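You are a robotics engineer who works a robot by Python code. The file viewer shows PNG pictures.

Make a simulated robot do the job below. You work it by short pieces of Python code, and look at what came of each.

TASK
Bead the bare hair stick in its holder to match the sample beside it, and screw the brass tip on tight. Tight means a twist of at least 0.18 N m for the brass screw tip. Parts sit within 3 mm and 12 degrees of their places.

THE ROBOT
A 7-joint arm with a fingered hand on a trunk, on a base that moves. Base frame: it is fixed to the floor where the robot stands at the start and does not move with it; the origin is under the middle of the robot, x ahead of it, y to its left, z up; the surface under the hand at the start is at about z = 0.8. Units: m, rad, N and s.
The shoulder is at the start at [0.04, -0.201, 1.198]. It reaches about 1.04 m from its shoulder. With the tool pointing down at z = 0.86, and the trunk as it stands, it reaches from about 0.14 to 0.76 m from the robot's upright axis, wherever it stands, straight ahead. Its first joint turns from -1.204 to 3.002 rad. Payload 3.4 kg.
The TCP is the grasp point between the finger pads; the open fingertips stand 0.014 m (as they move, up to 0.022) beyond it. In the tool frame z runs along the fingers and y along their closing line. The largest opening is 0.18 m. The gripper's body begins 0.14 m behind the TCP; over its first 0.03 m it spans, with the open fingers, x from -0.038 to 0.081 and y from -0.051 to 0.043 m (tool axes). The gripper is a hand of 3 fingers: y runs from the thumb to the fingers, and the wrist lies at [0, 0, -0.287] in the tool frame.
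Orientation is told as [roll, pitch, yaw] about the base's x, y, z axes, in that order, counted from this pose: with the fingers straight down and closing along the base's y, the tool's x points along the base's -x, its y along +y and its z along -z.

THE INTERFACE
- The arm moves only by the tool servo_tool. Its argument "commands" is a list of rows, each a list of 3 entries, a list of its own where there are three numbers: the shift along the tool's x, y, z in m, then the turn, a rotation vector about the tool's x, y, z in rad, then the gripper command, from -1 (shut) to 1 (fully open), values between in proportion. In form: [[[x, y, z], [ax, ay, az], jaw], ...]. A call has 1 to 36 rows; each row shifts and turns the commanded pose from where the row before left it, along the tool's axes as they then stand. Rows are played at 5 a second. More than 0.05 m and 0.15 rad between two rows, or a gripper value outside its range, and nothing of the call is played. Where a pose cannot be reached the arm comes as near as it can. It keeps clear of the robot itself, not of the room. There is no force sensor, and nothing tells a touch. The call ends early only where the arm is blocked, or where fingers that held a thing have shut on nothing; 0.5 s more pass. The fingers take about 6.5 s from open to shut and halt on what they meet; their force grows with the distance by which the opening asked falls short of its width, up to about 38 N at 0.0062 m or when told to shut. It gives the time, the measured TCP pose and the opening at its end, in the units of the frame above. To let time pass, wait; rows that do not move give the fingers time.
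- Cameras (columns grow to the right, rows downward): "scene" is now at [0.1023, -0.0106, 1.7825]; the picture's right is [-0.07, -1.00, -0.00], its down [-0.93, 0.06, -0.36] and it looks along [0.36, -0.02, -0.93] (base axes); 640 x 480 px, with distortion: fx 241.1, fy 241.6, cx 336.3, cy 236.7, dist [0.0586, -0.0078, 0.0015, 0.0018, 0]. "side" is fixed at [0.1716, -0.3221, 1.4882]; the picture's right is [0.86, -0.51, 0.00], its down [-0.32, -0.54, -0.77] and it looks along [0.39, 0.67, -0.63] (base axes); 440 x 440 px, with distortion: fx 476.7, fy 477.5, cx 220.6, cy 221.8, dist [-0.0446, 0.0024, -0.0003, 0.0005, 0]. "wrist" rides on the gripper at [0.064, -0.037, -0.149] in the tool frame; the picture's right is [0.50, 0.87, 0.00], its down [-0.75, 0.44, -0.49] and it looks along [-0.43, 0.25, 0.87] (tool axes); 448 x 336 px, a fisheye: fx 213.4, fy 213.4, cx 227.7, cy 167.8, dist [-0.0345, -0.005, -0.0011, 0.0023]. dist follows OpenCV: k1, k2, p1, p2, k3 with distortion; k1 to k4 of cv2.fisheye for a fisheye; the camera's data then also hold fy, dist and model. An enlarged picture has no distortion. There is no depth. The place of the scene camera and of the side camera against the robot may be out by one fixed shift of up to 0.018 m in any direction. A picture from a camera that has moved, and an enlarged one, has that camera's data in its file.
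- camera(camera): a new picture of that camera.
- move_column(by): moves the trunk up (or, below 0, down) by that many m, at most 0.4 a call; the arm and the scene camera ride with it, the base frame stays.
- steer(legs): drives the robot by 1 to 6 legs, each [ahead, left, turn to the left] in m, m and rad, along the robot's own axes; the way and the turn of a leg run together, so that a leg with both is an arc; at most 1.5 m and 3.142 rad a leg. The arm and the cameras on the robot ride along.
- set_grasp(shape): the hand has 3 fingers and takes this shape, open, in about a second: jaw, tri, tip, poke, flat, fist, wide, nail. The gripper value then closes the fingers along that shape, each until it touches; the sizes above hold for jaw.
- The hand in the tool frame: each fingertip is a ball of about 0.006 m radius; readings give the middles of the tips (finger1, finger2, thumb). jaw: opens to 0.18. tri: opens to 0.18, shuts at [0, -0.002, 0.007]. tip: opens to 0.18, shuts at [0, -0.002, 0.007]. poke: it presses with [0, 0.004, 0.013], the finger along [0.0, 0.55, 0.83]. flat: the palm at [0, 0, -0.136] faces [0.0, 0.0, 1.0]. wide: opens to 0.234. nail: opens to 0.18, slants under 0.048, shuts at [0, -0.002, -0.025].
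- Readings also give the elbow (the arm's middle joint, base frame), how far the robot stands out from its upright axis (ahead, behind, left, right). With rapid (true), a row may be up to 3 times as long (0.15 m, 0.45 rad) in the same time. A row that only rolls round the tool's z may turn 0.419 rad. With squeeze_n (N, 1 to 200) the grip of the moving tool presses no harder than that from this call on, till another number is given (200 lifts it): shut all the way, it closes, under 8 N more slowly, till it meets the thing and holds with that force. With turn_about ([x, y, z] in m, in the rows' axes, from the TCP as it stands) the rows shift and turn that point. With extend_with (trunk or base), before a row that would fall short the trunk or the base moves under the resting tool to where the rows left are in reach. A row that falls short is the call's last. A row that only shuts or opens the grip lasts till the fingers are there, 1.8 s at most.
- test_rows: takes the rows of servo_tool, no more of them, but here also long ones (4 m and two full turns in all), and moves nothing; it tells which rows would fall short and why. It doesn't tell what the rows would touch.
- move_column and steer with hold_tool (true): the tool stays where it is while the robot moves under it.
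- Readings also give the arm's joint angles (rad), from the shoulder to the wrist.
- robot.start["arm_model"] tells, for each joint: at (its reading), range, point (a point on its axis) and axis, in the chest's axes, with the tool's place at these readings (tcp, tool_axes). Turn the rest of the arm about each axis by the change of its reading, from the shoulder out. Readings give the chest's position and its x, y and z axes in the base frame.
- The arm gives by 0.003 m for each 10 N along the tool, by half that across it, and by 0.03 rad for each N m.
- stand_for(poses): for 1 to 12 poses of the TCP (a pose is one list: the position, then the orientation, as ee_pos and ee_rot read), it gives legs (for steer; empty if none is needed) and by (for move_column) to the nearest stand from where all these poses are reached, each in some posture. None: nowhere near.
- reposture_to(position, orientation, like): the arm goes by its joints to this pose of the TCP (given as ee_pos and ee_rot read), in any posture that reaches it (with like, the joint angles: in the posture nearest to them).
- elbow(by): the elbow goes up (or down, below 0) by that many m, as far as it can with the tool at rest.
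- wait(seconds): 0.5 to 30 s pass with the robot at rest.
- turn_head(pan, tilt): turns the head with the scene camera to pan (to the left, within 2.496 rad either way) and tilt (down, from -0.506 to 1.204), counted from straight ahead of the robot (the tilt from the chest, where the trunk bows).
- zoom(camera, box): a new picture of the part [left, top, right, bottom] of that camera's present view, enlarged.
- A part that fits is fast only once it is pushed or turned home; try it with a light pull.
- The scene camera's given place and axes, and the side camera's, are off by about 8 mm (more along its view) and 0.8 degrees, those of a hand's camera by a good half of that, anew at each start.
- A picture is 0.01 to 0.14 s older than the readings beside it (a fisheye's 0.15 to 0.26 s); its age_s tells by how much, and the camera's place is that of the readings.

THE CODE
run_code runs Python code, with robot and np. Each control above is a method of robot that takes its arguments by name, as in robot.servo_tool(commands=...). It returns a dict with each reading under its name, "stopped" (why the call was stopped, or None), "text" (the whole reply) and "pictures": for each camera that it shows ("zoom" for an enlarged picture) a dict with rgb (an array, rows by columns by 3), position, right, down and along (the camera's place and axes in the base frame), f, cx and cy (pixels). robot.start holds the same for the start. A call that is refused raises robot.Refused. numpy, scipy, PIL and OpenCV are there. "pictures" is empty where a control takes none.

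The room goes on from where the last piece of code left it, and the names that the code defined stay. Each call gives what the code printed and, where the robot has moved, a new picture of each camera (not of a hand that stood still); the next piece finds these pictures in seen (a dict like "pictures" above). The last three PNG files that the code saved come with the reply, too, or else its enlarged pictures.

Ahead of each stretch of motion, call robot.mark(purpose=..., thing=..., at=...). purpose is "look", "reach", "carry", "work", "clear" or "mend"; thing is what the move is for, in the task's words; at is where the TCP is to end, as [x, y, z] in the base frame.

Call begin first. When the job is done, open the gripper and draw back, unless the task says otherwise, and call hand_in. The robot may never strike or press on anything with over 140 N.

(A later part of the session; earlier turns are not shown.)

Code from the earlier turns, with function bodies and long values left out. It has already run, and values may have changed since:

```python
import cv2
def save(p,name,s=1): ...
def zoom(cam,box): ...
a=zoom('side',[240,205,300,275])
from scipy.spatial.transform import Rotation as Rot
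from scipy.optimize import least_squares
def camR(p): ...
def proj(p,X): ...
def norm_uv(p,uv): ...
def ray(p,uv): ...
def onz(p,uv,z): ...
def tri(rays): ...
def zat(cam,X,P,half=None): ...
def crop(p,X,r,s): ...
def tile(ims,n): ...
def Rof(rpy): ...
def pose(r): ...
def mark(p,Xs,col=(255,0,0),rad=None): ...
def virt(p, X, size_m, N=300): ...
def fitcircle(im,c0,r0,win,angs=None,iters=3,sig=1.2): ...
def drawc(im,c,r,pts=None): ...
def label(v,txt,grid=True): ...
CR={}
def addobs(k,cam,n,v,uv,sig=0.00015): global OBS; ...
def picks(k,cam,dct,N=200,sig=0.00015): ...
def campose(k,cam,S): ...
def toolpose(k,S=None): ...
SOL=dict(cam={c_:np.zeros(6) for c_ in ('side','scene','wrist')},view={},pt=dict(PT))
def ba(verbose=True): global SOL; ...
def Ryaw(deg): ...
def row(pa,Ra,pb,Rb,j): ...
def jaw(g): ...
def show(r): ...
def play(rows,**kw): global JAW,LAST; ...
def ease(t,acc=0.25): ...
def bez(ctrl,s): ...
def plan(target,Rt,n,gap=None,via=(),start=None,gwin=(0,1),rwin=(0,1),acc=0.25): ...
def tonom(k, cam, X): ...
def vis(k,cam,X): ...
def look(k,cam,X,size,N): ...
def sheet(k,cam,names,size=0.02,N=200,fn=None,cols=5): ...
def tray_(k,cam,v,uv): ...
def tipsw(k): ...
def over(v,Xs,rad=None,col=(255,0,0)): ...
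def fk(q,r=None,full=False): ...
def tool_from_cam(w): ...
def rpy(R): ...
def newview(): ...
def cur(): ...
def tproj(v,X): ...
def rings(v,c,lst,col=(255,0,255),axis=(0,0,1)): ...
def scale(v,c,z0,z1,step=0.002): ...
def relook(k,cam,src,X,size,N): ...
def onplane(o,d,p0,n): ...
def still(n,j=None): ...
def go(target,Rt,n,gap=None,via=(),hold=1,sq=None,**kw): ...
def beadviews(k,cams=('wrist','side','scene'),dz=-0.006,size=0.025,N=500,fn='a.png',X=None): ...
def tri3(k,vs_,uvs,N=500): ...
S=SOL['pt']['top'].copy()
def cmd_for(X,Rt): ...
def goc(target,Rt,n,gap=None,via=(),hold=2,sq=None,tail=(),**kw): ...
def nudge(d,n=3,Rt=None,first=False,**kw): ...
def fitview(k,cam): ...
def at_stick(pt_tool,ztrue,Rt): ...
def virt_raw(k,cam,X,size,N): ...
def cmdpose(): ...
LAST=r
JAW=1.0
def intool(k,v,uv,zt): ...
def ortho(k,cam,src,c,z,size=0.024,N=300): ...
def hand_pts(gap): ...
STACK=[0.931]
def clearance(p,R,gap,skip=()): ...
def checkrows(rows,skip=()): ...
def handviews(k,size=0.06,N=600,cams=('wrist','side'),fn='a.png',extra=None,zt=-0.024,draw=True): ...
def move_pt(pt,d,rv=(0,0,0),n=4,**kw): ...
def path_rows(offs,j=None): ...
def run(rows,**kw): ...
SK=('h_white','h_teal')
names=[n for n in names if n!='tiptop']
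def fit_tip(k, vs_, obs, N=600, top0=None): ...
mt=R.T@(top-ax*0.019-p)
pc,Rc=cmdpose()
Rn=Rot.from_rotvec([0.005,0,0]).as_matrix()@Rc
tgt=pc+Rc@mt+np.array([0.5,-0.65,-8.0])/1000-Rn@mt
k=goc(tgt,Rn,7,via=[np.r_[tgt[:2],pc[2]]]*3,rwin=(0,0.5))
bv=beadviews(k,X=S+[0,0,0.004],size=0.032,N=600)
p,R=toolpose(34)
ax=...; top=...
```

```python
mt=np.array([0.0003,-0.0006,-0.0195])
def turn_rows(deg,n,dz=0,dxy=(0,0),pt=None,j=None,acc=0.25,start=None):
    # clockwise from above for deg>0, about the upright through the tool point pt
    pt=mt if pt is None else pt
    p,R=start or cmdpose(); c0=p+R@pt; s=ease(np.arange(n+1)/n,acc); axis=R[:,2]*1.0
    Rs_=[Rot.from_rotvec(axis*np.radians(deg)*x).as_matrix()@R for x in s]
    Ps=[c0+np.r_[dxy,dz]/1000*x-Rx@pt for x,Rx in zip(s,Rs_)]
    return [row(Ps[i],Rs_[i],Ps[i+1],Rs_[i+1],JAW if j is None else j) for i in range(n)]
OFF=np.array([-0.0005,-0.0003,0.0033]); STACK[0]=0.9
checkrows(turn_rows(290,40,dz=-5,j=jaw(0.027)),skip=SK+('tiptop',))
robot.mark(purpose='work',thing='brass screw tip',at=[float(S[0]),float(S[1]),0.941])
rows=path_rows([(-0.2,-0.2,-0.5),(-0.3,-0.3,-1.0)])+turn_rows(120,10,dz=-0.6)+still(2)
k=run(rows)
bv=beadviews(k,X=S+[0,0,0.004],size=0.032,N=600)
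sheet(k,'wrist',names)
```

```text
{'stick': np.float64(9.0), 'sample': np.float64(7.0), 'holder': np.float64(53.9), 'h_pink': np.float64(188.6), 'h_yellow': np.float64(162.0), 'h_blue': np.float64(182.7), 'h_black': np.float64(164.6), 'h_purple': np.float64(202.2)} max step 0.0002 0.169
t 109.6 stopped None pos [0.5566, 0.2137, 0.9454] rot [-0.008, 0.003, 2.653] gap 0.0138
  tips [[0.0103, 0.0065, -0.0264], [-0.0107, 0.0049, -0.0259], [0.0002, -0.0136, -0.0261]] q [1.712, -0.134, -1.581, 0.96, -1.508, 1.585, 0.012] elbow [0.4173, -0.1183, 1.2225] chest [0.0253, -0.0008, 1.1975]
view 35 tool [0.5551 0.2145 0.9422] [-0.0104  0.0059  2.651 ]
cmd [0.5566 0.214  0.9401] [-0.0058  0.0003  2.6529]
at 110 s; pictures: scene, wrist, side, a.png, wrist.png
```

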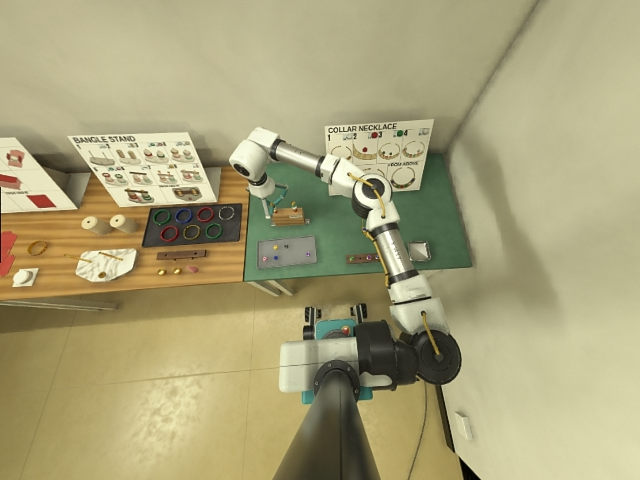

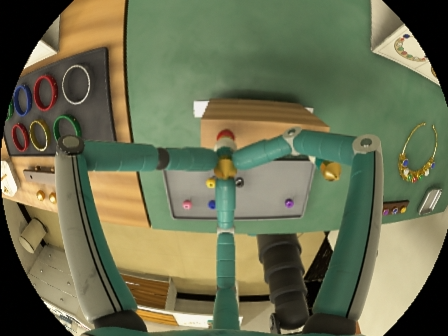

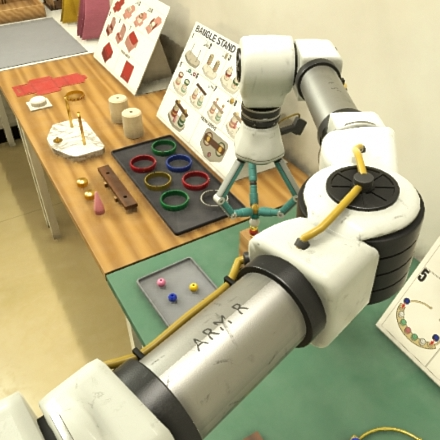

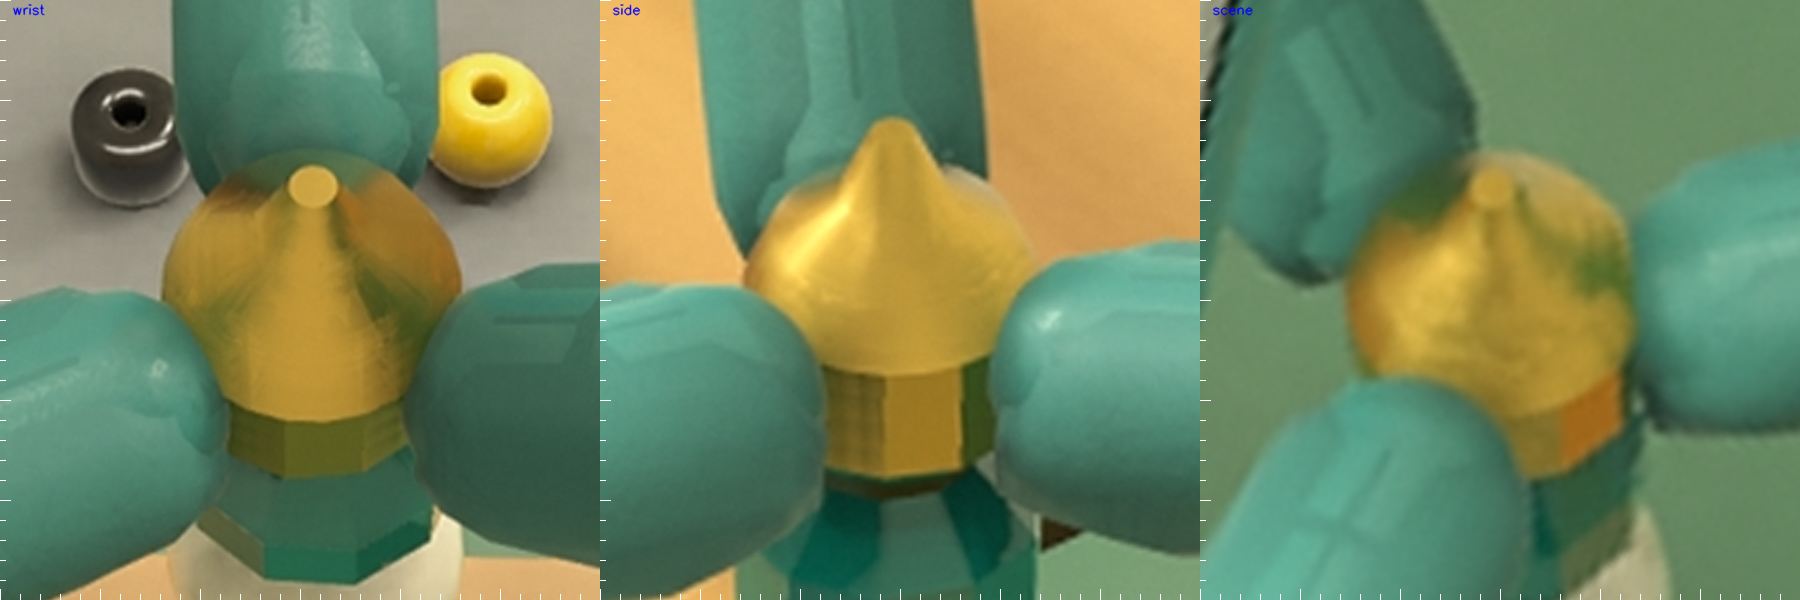

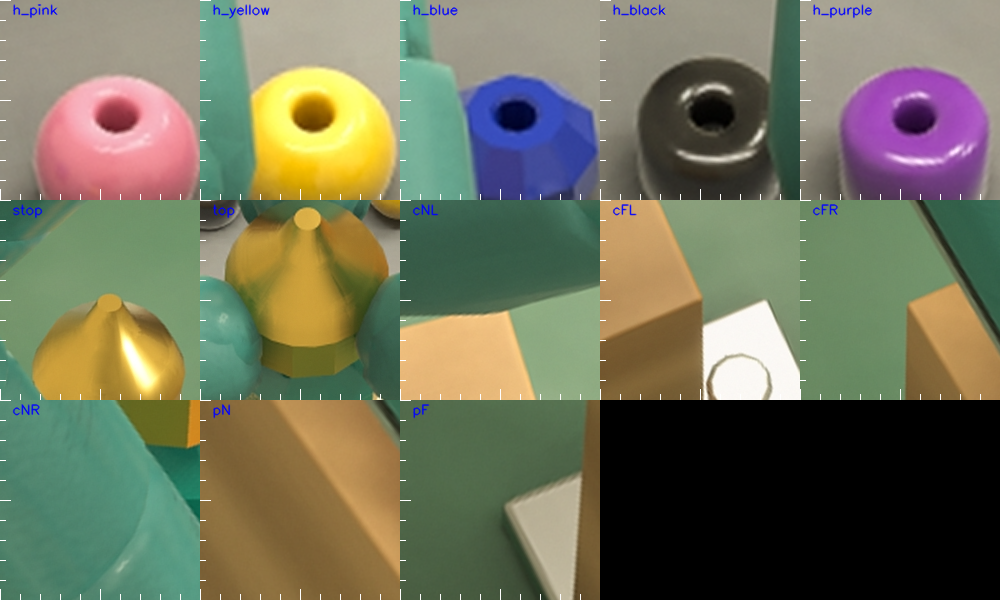

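```python
picks(35,'wrist',dict(h_pink=(117,115),h_yellow=(313,113),h_blue=(515,115),h_black=(712,114),h_purple=(914,115),stop=(109,302),cFL=(702,299),cFR=(908,304),pF=(503,506)))
fitview(35,'wrist'); p,R=toolpose(35); print(p,rpy(R),'true-cmd',(p-cmdpose()[0])*1000, Rot.from_matrix(R@cmdpose()[1].T).as_rotvec())
top,ax=fit_tip(35,bv,dict(wrist=[('t',0,(313,187)),('u',-13,(285,422)),('u',17,(363,416)),('l',-13,(285,479)),('l',17,(363,473))],
 side=[('t',0,(891,128)),('u',227,(885,376)),('u',257,(961,367)),('l',227,(886,478)),('l',257,(961,469))],
 scene=[('t',0,(1491,187)),('u',227,(1560,410)),('u',257,(1619,371)),('l',227,(1564,474)),('l',257,(1622,435))]))
print(R.T@ax,R.T@(top-p)*1000,R.T@(top-ax*0.019-p)*1000)
print([l for l in LAST['text'].split('\n') if 'allow' in l]); print(SOL['pt']['stop'][2]-S[2])
```

```text
fit 35 wrist [ 0.3367 -0.4233  0.7904 -0.9271  6.5021  6.0985] res [0.3 0.7 0.2 1.1 0.8 0.7 1.4 0.4 0.2]
[0.5555 0.214  0.943 ] [-0.0065  0.0006  2.6571] true-cmd [-1.1333  0.0582  2.9057] [ 0.0005 -0.0006  0.0042]
top-S [-0.1948  0.4215 15.4185] tilt deg [-0.6988  0.0233  4.0655] dims [ 7.918  10.7259 17.4936] mouth-S [-0.2025  0.1898 -3.5801] rms 0.6561622705336239
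[-0.0047 -0.0175 -0.9998] [  0.6753  -1.2257 -38.1105] [  0.765   -0.8932 -19.1136]
["joints allow a turn about the tool's z of: [2.967, -2.967]"]
0.013249827758314736
at 110 s; pictures: none, as the robot has not moved
```

```python
mt=np.array([0.00015,-0.0003,-0.0195])
rows=turn_rows(120,10,dz=-0.6,dxy=(0.3,-0.1))+still(2)
k=run(rows,squeeze_n=10)
bv=beadviews(k,X=S+[0,0,0.004],size=0.032,N=600)
sheet(k,'wrist',names)
```

```text
t 112.1 stopped None pos [0.5576, 0.2146, 0.9431] rot [0.0, -0.001, 0.563] gap 0.0133
  tips [[0.0103, 0.0063, -0.026], [-0.0107, 0.0049, -0.0259], [0.0, -0.0116, -0.0258]] q [1.742, -0.145, -1.637, 0.942, -1.449, 1.562, 2.093] elbow [0.4163, -0.1135, 1.2283] chest [0.0254, -0.0008, 1.197]
view 36 tool [0.5569 0.2147 0.9422] [-0.0027 -0.0008  0.562 ]
cmd [0.5571 0.2144 0.9395] [ 0.0027 -0.0052  0.5585]
at 112 s; pictures: scene, wrist, side, a.png, wrist.png
```

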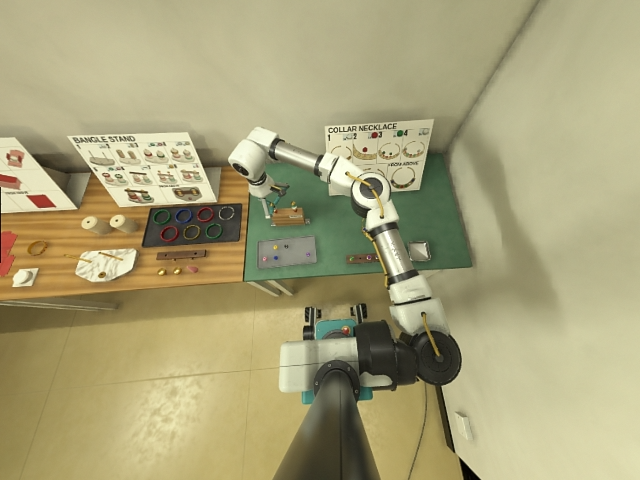

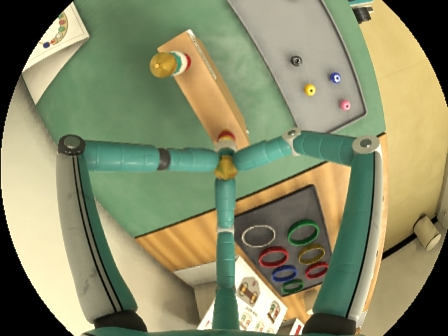

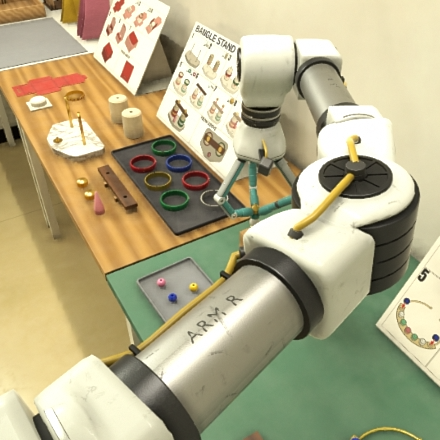

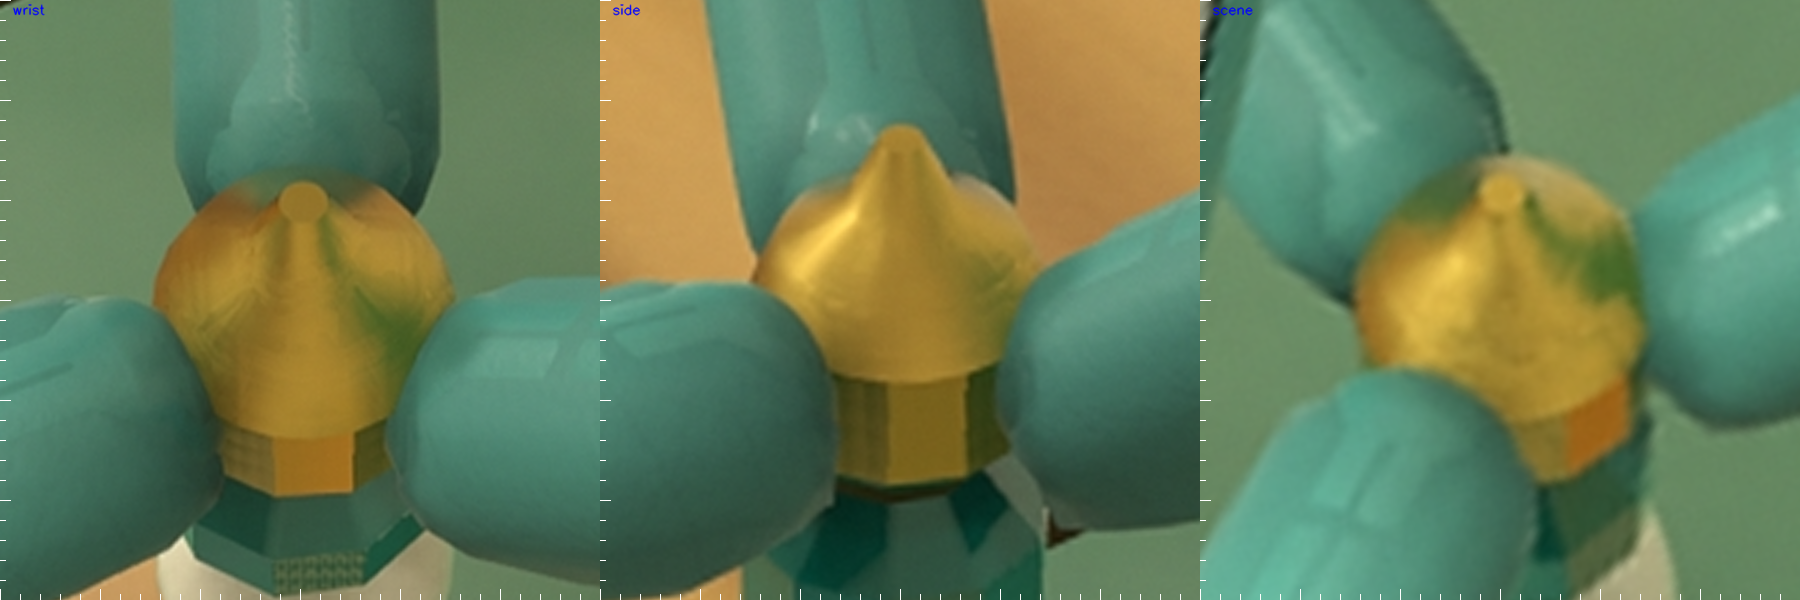

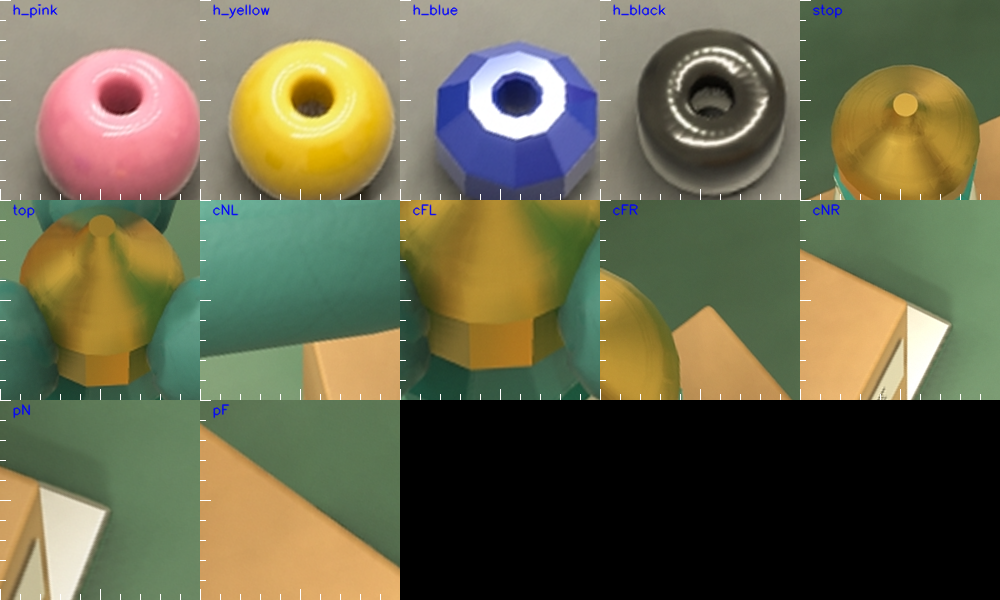

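```python
picks(36,'wrist',dict(h_pink=(120,95),h_yellow=(312,96),h_blue=(517,95),h_black=(712,97),stop=(905,104),cFR=(708,305),cNR=(908,301),pN=(110,510)))
fitview(36,'wrist'); p,R=toolpose(36); print(p,rpy(R),'true-cmd',(p-cmdpose()[0])*1000, Rot.from_matrix(R@cmdpose()[1].T).as_rotvec())
top,ax=fit_tip(36,bv,dict(wrist=[('t',0,(303,202)),('u',227,(273,437)),('u',257,(353,433)),('l',227,(274,496)),('l',257,(353,492))],
 side=[('t',0,(901,136)),('u',227,(888,382)),('u',257,(964,376)),('l',227,(890,486)),('l',257,(966,479))],
 scene=[('t',0,(1501,194)),('u',227,(1566,415)),('u',257,(1626,377)),('l',227,(1570,475)),('l',257,(1628,438))]))
print(R.T@ax,R.T@(top-p)*1000,R.T@(top-ax*0.019-p)*1000)
```

```text
fit 36 wrist [-0.399   0.4025  0.4667 -3.6277 -0.946  10.6729] res [0.5 0.5 0.6 1.  0.8 0.4 2.1 1.9]
[0.5565 0.2151 0.9426] [-0.0063  0.0003  0.5726] true-cmd [-0.676   0.7248  3.0836] [-0.0105 -0.0001  0.0141]
top-S [-0.4996 -0.5701 15.6283] tilt deg [-0.2201 -1.6327  0.9141] dims [ 7.868 10.67  17.598] mouth-S [ 0.0417 -0.6431 -3.3638] rms 0.686448604174257
[ 0.0222  0.0124 -0.9997] [  1.0676  -1.3783 -38.7384] [  0.6458  -1.6139 -19.7445]
at 112 s; pictures: none, as the robot has not moved
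```

```python
rows=turn_rows(45,5,dz=-0.2)+still(1)+still(1,jaw(0.025))
k=run(rows)
bv=beadviews(k,X=S+[0,0,0.004],size=0.032,N=600)
print([l for l in LAST['text'].split('\n') if 'allow' in l])
print(tproj(bv['side'],[S+[0,0,z] for z in (0.0133,0.014,0.015)]))
```

```text
t 114.5 stopped None pos [0.5577, 0.2149, 0.9431] rot [0.009, -0.003, -0.226] gap 0.0252
  tips [[0.0155, 0.0089, -0.0247], [-0.0166, 0.0096, -0.0248], [-0.0007, -0.0175, -0.0258]] q [1.749, -0.14, -1.655, 0.949, -1.429, 1.545, 2.882] elbow [0.416, -0.1148, 1.2325] chest [0.0252, -0.0007, 1.197]
view 37 tool [0.5561 0.2156 0.9426] [ 0.0092  0.0002 -0.2259]
cmd [0.5574 0.2143 0.9393] [ 0.0055 -0.0018 -0.2269]
["joints allow a turn about the tool's z of: [0.175, -5.76]"]
[[300.2258 160.7774]
 [300.2809 150.2597]
 [300.3596 135.2157]]
at 115 s; pictures: scene, wrist, side, a.png
```

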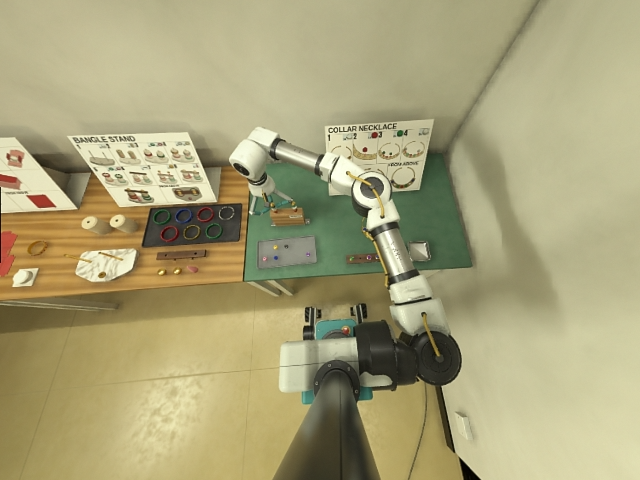

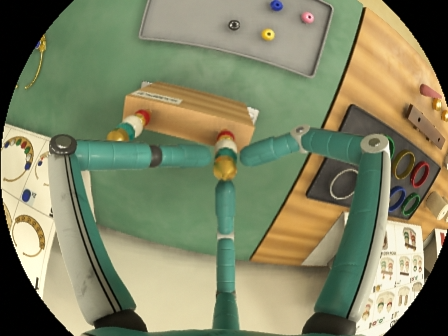

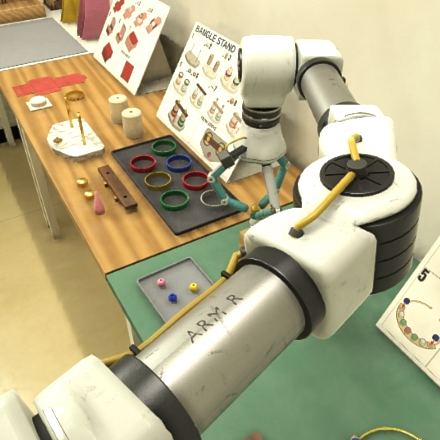

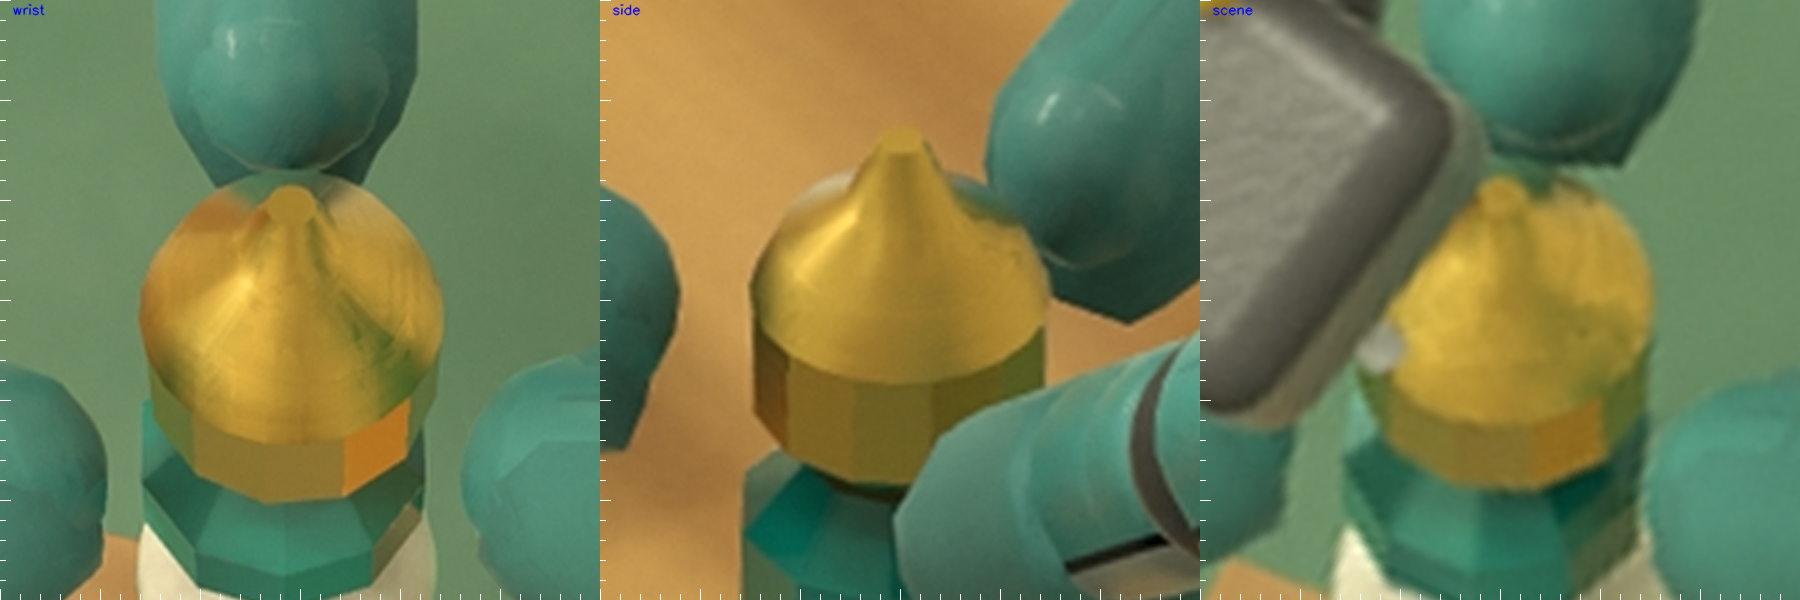

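```python
rows=turn_rows(-326,19,pt=np.zeros(3),acc=0.2)
rows=[[[0,0,0],[0,0,x[1][2]],x[2]] for x in rows]
checkrows(rows,skip=SK+('tiptop',))
k=run(rows+still(2))
bv=beadviews(k,X=S+[0,0,0.004],size=0.05,N=600)
sheet(k,'wrist',names)
```

```text
{'stick': np.float64(8.5), 'sample': np.float64(7.7), 'holder': np.float64(56.5), 'h_pink': np.float64(191.0), 'h_yellow': np.float64(164.1), 'h_blue': np.float64(184.8), 'h_black': np.float64(166.4), 'h_purple': np.float64(203.6)} max step 0.0 0.374
t 118.8 stopped None pos [0.5571, 0.2148, 0.9433] rot [0.001, 0.004, -0.821] gap 0.0247
  tips [[0.0167, 0.0093, -0.0248], [-0.0176, 0.0105, -0.0241], [-0.0002, -0.0189, -0.0238]] q [1.703, -0.141, -1.566, 0.942, -1.52, 1.599, -2.806] elbow [0.4156, -0.1159, 1.2217] chest [0.0252, -0.0007, 1.197]
view 38 tool [0.5546 0.2142 0.9428] [ 0.0006  0.0037 -0.8211]
cmd [0.5574 0.2143 0.9393] [ 0.0056  0.0016 -0.8203]
at 119 s; pictures: scene, wrist, side, a.png, wrist.png
```

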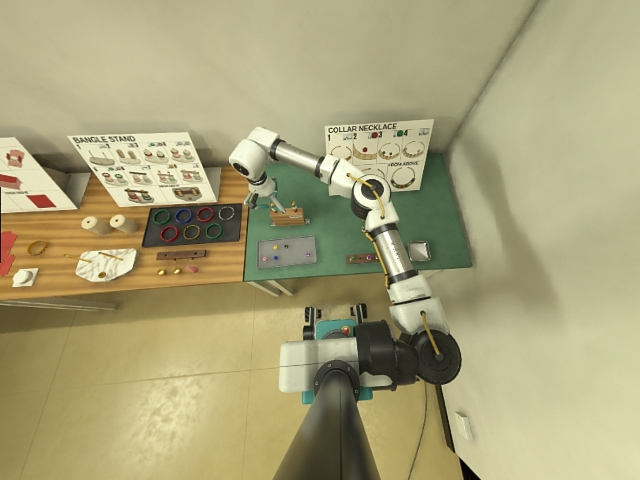

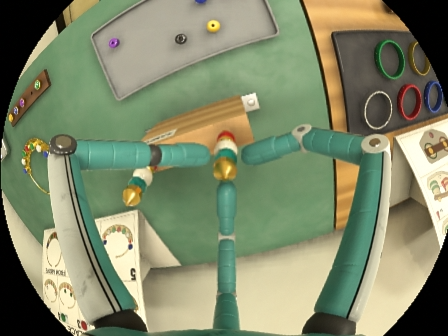

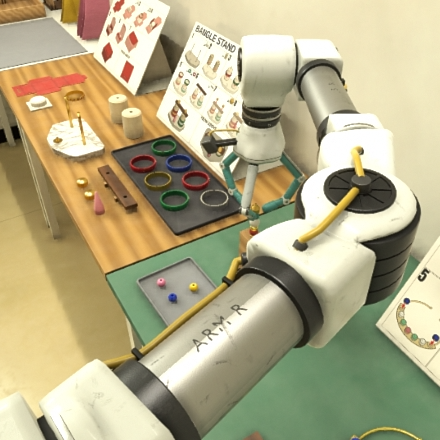

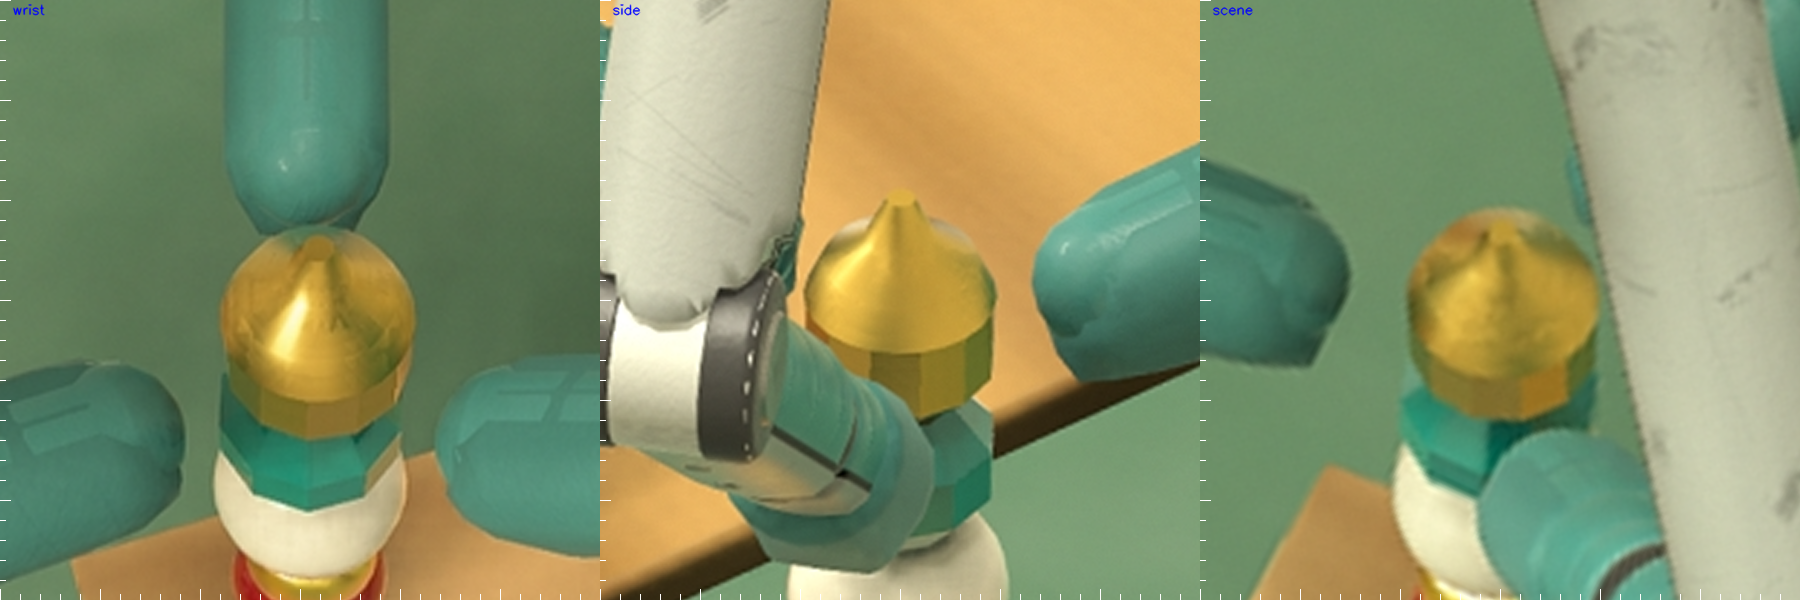

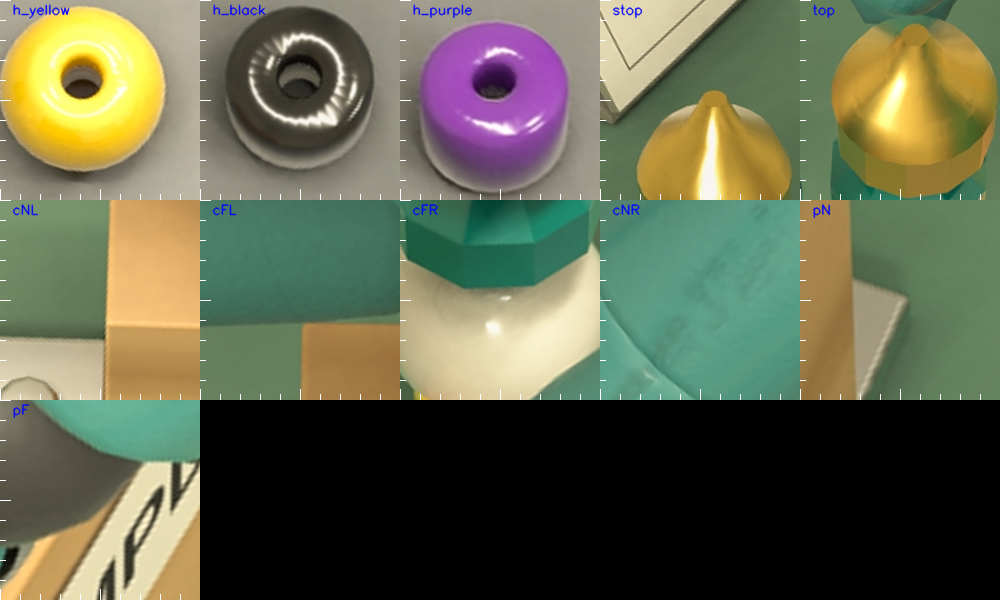

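```python
picks(38,'wrist',dict(h_yellow=(82,78),h_black=(299,77),h_purple=(494,81),stop=(714,99),cNL=(106,324),pN=(909,299)))
fitview(38,'wrist'); p,R=toolpose(38); print(p,rpy(R),'true-cmd',(p-cmdpose()[0])*1000, Rot.from_matrix(R@cmdpose()[1].T).as_rotvec())
top,e=tri3(38,bv,dict(wrist=(319,249),side=(901,198),scene=(1503,234)),N=600); print((top-S)*1000,e,R.T@(top-p)*1000)
d=(top-(p+R@np.array([0.0003,-0.0004,-0.0382])))*1000; print(d)
assert np.abs(d).max()<1.5
rows=path_rows([d])+still(1,-1)+turn_rows(161,12,dz=-0.65,j=-1)+still(2,-1)
k=run(rows,squeeze_n=10)
bv=beadviews(k,X=S+[0,0,0.004],size=0.032,N=600)
sheet(k,'wrist',names)
```

```text
fit 38 wrist [  2.028    0.7457   0.0315  -1.3725   0.3892 -10.0339] res [0.3 0.8 0.6 1.3 1.8 1.2]
[0.5566 0.215  0.9428] [-0.0006  0.003  -0.8312] true-cmd [-0.772   0.6494  3.4815] [-0.0032  0.0055 -0.0108]
[-0.0778 -0.2513 14.6435] [0.0001530046775905924, 0.0001338745062354033, 0.00019709578193225836] [ -0.6691  -0.7323 -37.5653]
[ 0.4062 -0.9387 -0.6374]
t 122.7 stopped None pos [0.5568, 0.2132, 0.942] rot [-0.006, -0.001, 2.652] gap 0.0127
  tips [[0.0111, 0.0056, -0.0265], [-0.0097, 0.0066, -0.025], [0.0003, -0.0115, -0.0251]] q [1.717, -0.136, -1.597, 0.951, -1.492, 1.578, 0.007] elbow [0.4174, -0.1162, 1.2256] chest [0.0253, -0.0006, 1.197]
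view 39 tool [0.5572 0.2136 0.9404] [-0.0083  0.0018  2.6524]
cmd [0.5572 0.2131 0.938 ] [-0.0058  0.0003  2.6529]
at 123 s; pictures: scene, wrist, side, a.png, wrist.png
```

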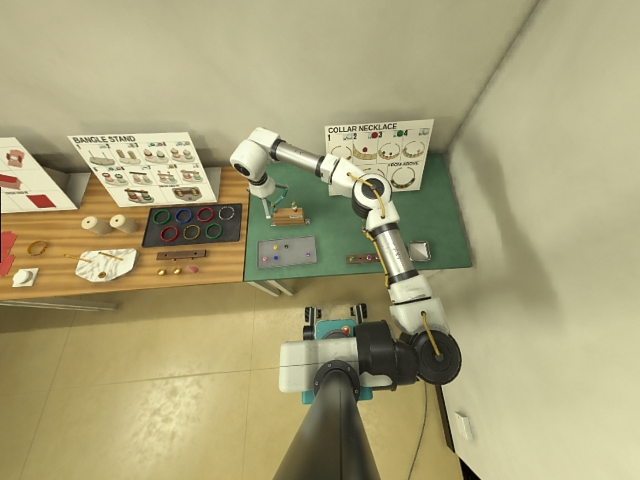

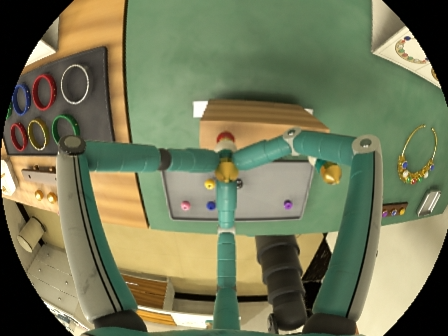

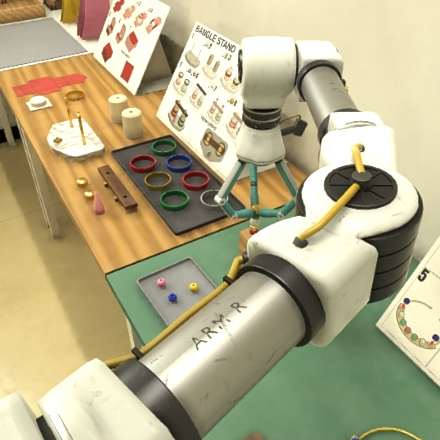

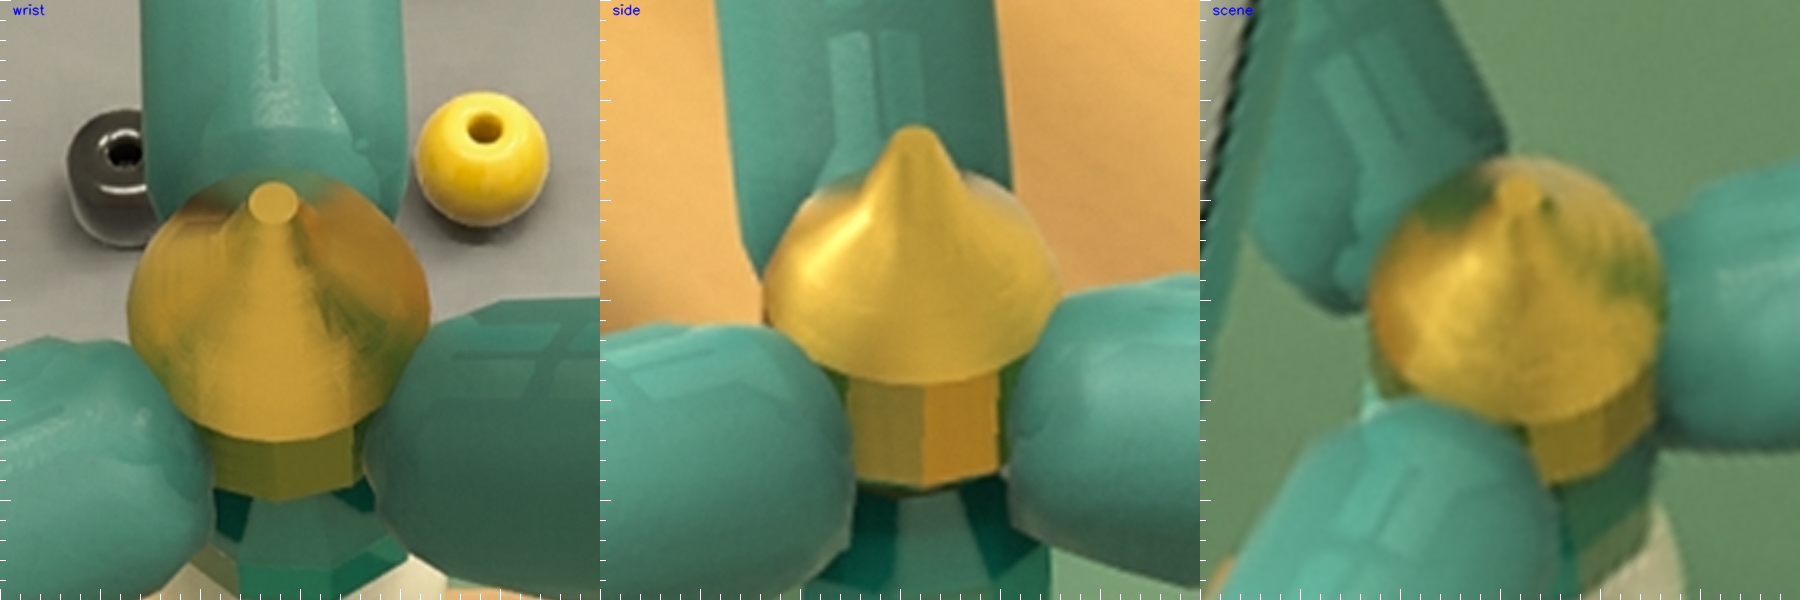

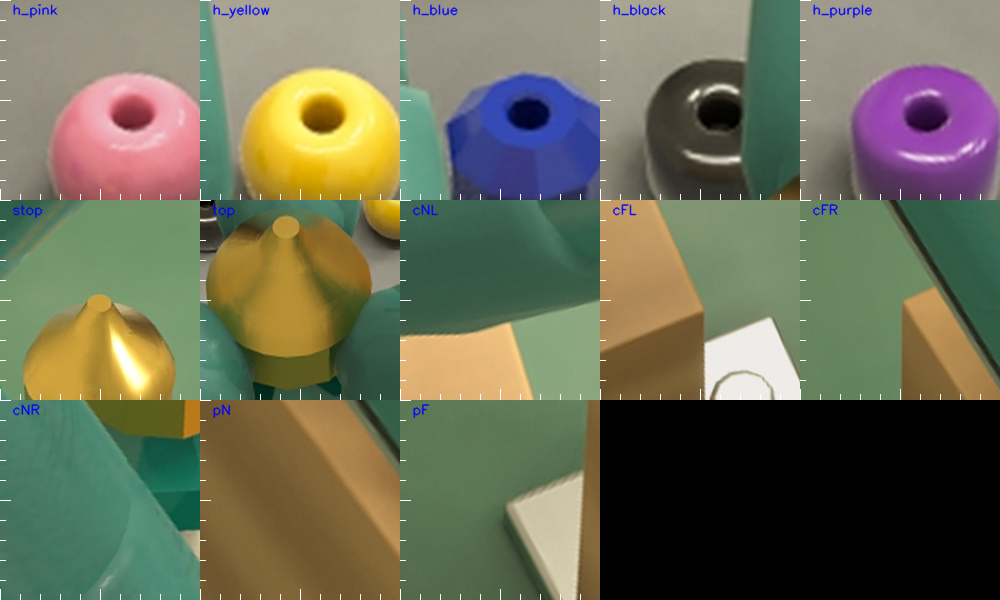

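```python
picks(39,'wrist',dict(h_pink=(132,112),h_yellow=(323,116),h_blue=(528,114),h_black=(720,114),h_purple=(926,114),stop=(99,303),cFL=(704,310),cFR=(903,302),pF=(504,506)))
fitview(39,'wrist'); p,R=toolpose(39); print(p,rpy(R),'true-cmd',(p-cmdpose()[0])*1000, Rot.from_matrix(R@cmdpose()[1].T).as_rotvec())
top,ax=fit_tip(39,bv,dict(wrist=[('t',0,(273,203)),('u',2,(278,443)),('u',32,(353,426)),('l',2,(279,502)),('l',32,(353,484))],
 side=[('t',0,(914,138)),('u',242,(922,385)),('u',272,(996,372)),('l',242,(922,487)),('l',272,(998,473))],
 scene=[('t',0,(1518,195)),('u',212,(1531,424)),('u',242,(1604,403)),('l',242,(1605,466))]))
print(R.T@ax,R.T@(top-p)*1000,R.T@(top-ax*0.019-p)*1000)
v1=look(39,'side',np.r_[S[:2],0.94],0.09,800); v2=look(39,'scene',np.r_[S[:2],0.93],0.07,800)
save(tile([label(rings(v,S,[(0.9038,0.0058),(0.9077,0.0058)]),'') for v in (v1,v2)],2),'a.png')
```

```text
fit 39 wrist [-0.9447 -0.0805  0.3354 -4.1403  2.5296 13.1723] res [0.4 1.8 0.3 0.4 1.1 1.  1.5 0.4 0.6]
[0.5563 0.2135 0.9407] [-0.0035  0.0015  2.6656] true-cmd [-0.8967  0.3836  2.671 ] [-0.0027  0.      0.0127]
top-S [ 0.0083 -1.0669 15.4779] tilt deg [ 0.5084  0.0246 -2.0654] dims [ 7.8513 10.6529 17.4759] mouth-S [ 0.0002 -0.8983 -3.5213] rms 0.7009044915621239
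[ 0.006   0.0042 -1.    ] [  0.5905   0.0123 -40.4985] [  0.4774  -0.0681 -21.499 ]
at 123 s; pictures: a.png
```

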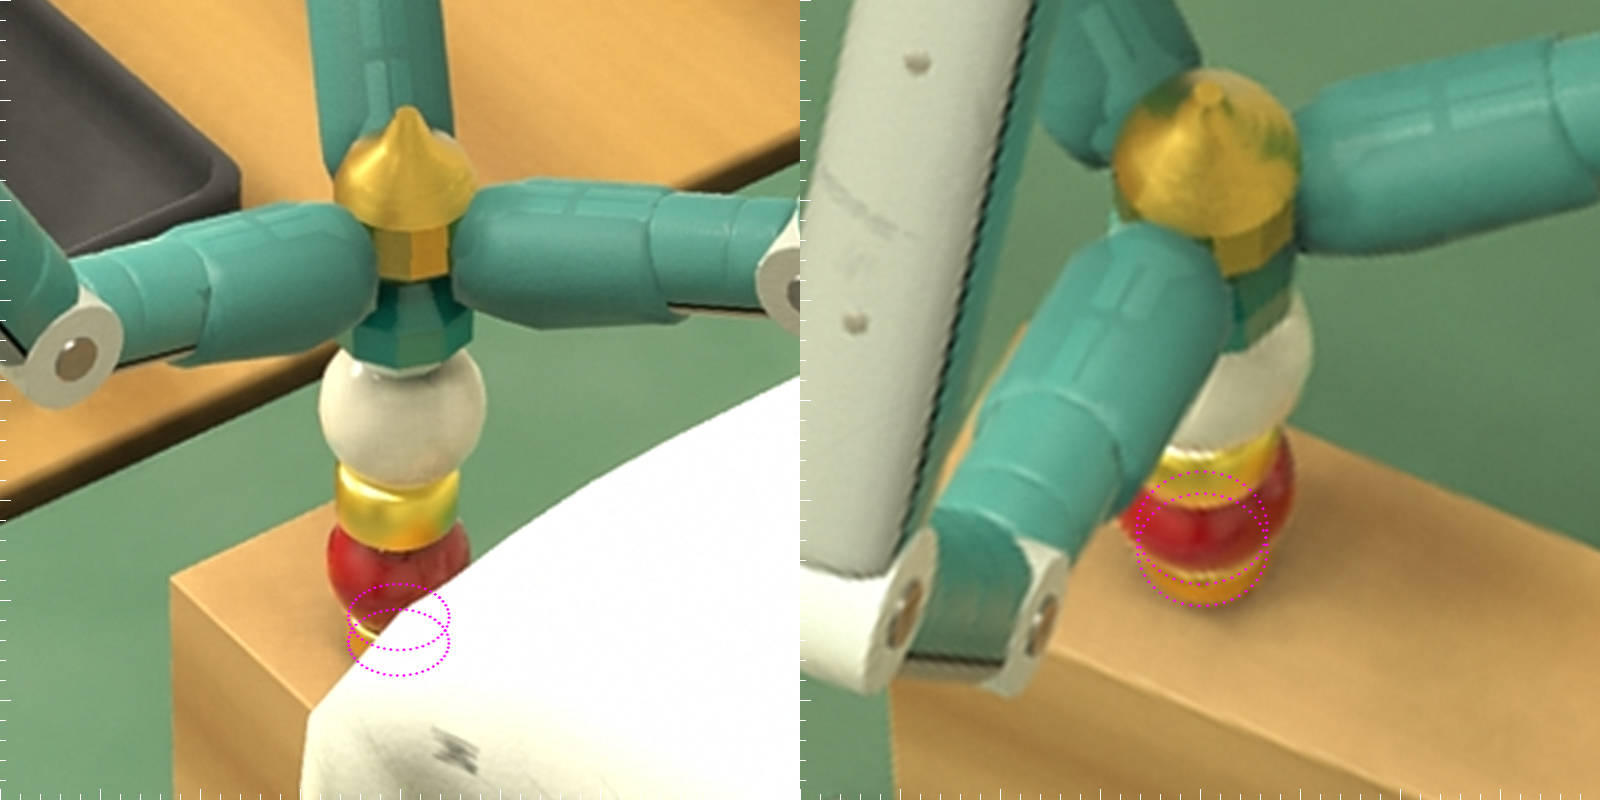

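```python
def fakeview(k,cam,X,size,N):
    v=virt_raw(k,cam,X,size,N); return v
def axis_z(v,uv,xy):
    o,d=tray_(v['k'],v['cam'],v,uv); n=np.r_[d[:2],0]; n/=np.linalg.norm(n); X=onplane(o,d,np.r_[xy,0],n); return X[2],((X[:2]-xy)@np.array([n[1],-n[0]]))*1000
v31=fakeview(31,'side',S-[0,0,0.03],0.08,600)
print('31 white',axis_z(v31,(303,287),S[:2]),'gold bottom',axis_z(v31,(297,408),S[:2]))
def pearl(k,z0=0.939,cams=('side','scene'),fn='b.png'):
    ims=[];rs=[]
    for cam,angs in (('side',np.r_[-15:196:3]),('scene',np.r_[-20:100:3])):
        if cam not in cams: continue
        v=look(k,cam,np.r_[S[:2],z0],0.035,500)
        c_,r_,pts,e=fitcircle(v['rgb'],(253,250),135,18,angs=angs,iters=4); ims.append(drawc(v['rgb'],c_,r_,pts)); print(cam,c_,r_,e,axis_z(v,c_,S[:2])); rs.append(tray_(k,cam,v,c_))
    for cam in ('side','scene'):
        v=look(k,cam,np.r_[S[:2],0.908],0.025,500); ims.append(label(rings(v,S,[(0.9038,0.0058),(0.9077,0.0056)]),cam))
    save(tile(ims,2),fn)
    if len(rs)>1: print(tri(rs))
pearl(39)
```

```text
31 white (np.float64(0.9379003652765044), np.float64(0.4569955998419108)) gold bottom (np.float64(0.9167055978656689), np.float64(-0.2593331903127678))
side [255.4149 248.9103] 134.53660689458422 0.5118015520743597 (np.float64(0.939056494146932), np.float64(0.41379918501445967))
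scene [258.5227 252.3404] 130.3115598714832 0.8984939796158642 (np.float64(0.9385958974749918), np.float64(0.6285805126680276))
(array([0.5565, 0.2133, 0.9397]), [8.698755363182373e-05, 8.698755363190117e-05])
at 123 s; pictures: b.png
```

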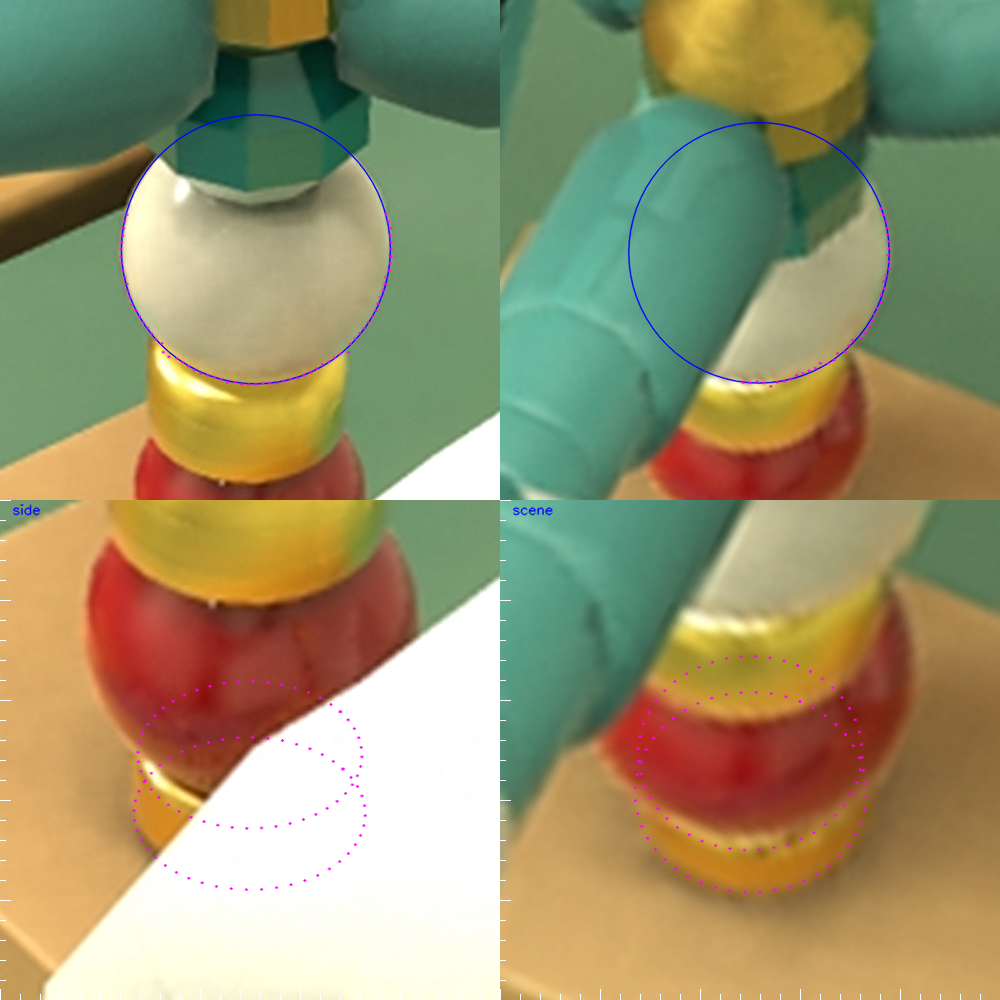

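```python
ims=[];ref=None
for kk in (31,33,34,35,36,37,38,39):
    v=virt_raw(kk,'side',np.r_[S[:2],0.94],0.09,720); im=v['rgb'][:,260:460].copy()
    if ref is None: ref=v['rgb']
    out=[]
    for (y0,y1,x0,x1) in ((380,520,305,400),(540,600,300,335)):
        m=cv2.matchTemplate(v['rgb'][y0-20:y1+20,x0-20:x1+20],ref[y0:y1,x0:x1],cv2.TM_CCOEFF_NORMED); _,mx,_,loc=cv2.minMaxLoc(m); out.append((round(mx,2),(np.array(loc)-20)*0.125))
    print(kk,out)
    im[::40,::3]=(0,0,255); cv2.putText(im,str(kk),(5,20),cv2.FONT_HERSHEY_SIMPLEX,0.6,(0,0,255),2); ims.append(im)
save(np.hstack(ims),'a.png')
X=np.r_[S[:2],0.908]
ims=[relook(0,'side',a,X,0.025,500),look(39,'side',X,0.025,500),relook(6,'scene',CR[6,'scene','base']['src'],X,0.025,500),look(39,'scene',X,0.025,500)]
save(tile([rings(v,S,[(0.9038,0.0058),(0.9077,0.0056)]) for v in ims],2),'b.png')
```

```text
31 [(1.0, array([0., 0.])), (1.0, array([0., 0.]))]
33 [(0.02, array([-2.5, -2.5])), (0.17, array([-2.5, -2.5]))]
34 [(0.93, array([ 0.125, -0.375])), (0.94, array([-0.5 , -0.25]))]
35 [(0.88, array([-0.125, -0.25 ])), (0.94, array([-1.   , -0.125]))]
36 [(-0.31, array([2.5, 2.5])), (-0.05, array([ 0. , -2.5]))]
37 [(-0.26, array([2.5, 2.5])), (-0.13, array([ 2.5, -2.5]))]
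38 [(0.93, array([ 0.125, -0.125])), (0.95, array([-1.5  , -0.375]))]
39 [(0.86, array([ 0.   , -0.875])), (0.77, array([-2.5  , -1.625]))]
at 123 s; pictures: a.png, b.png
```

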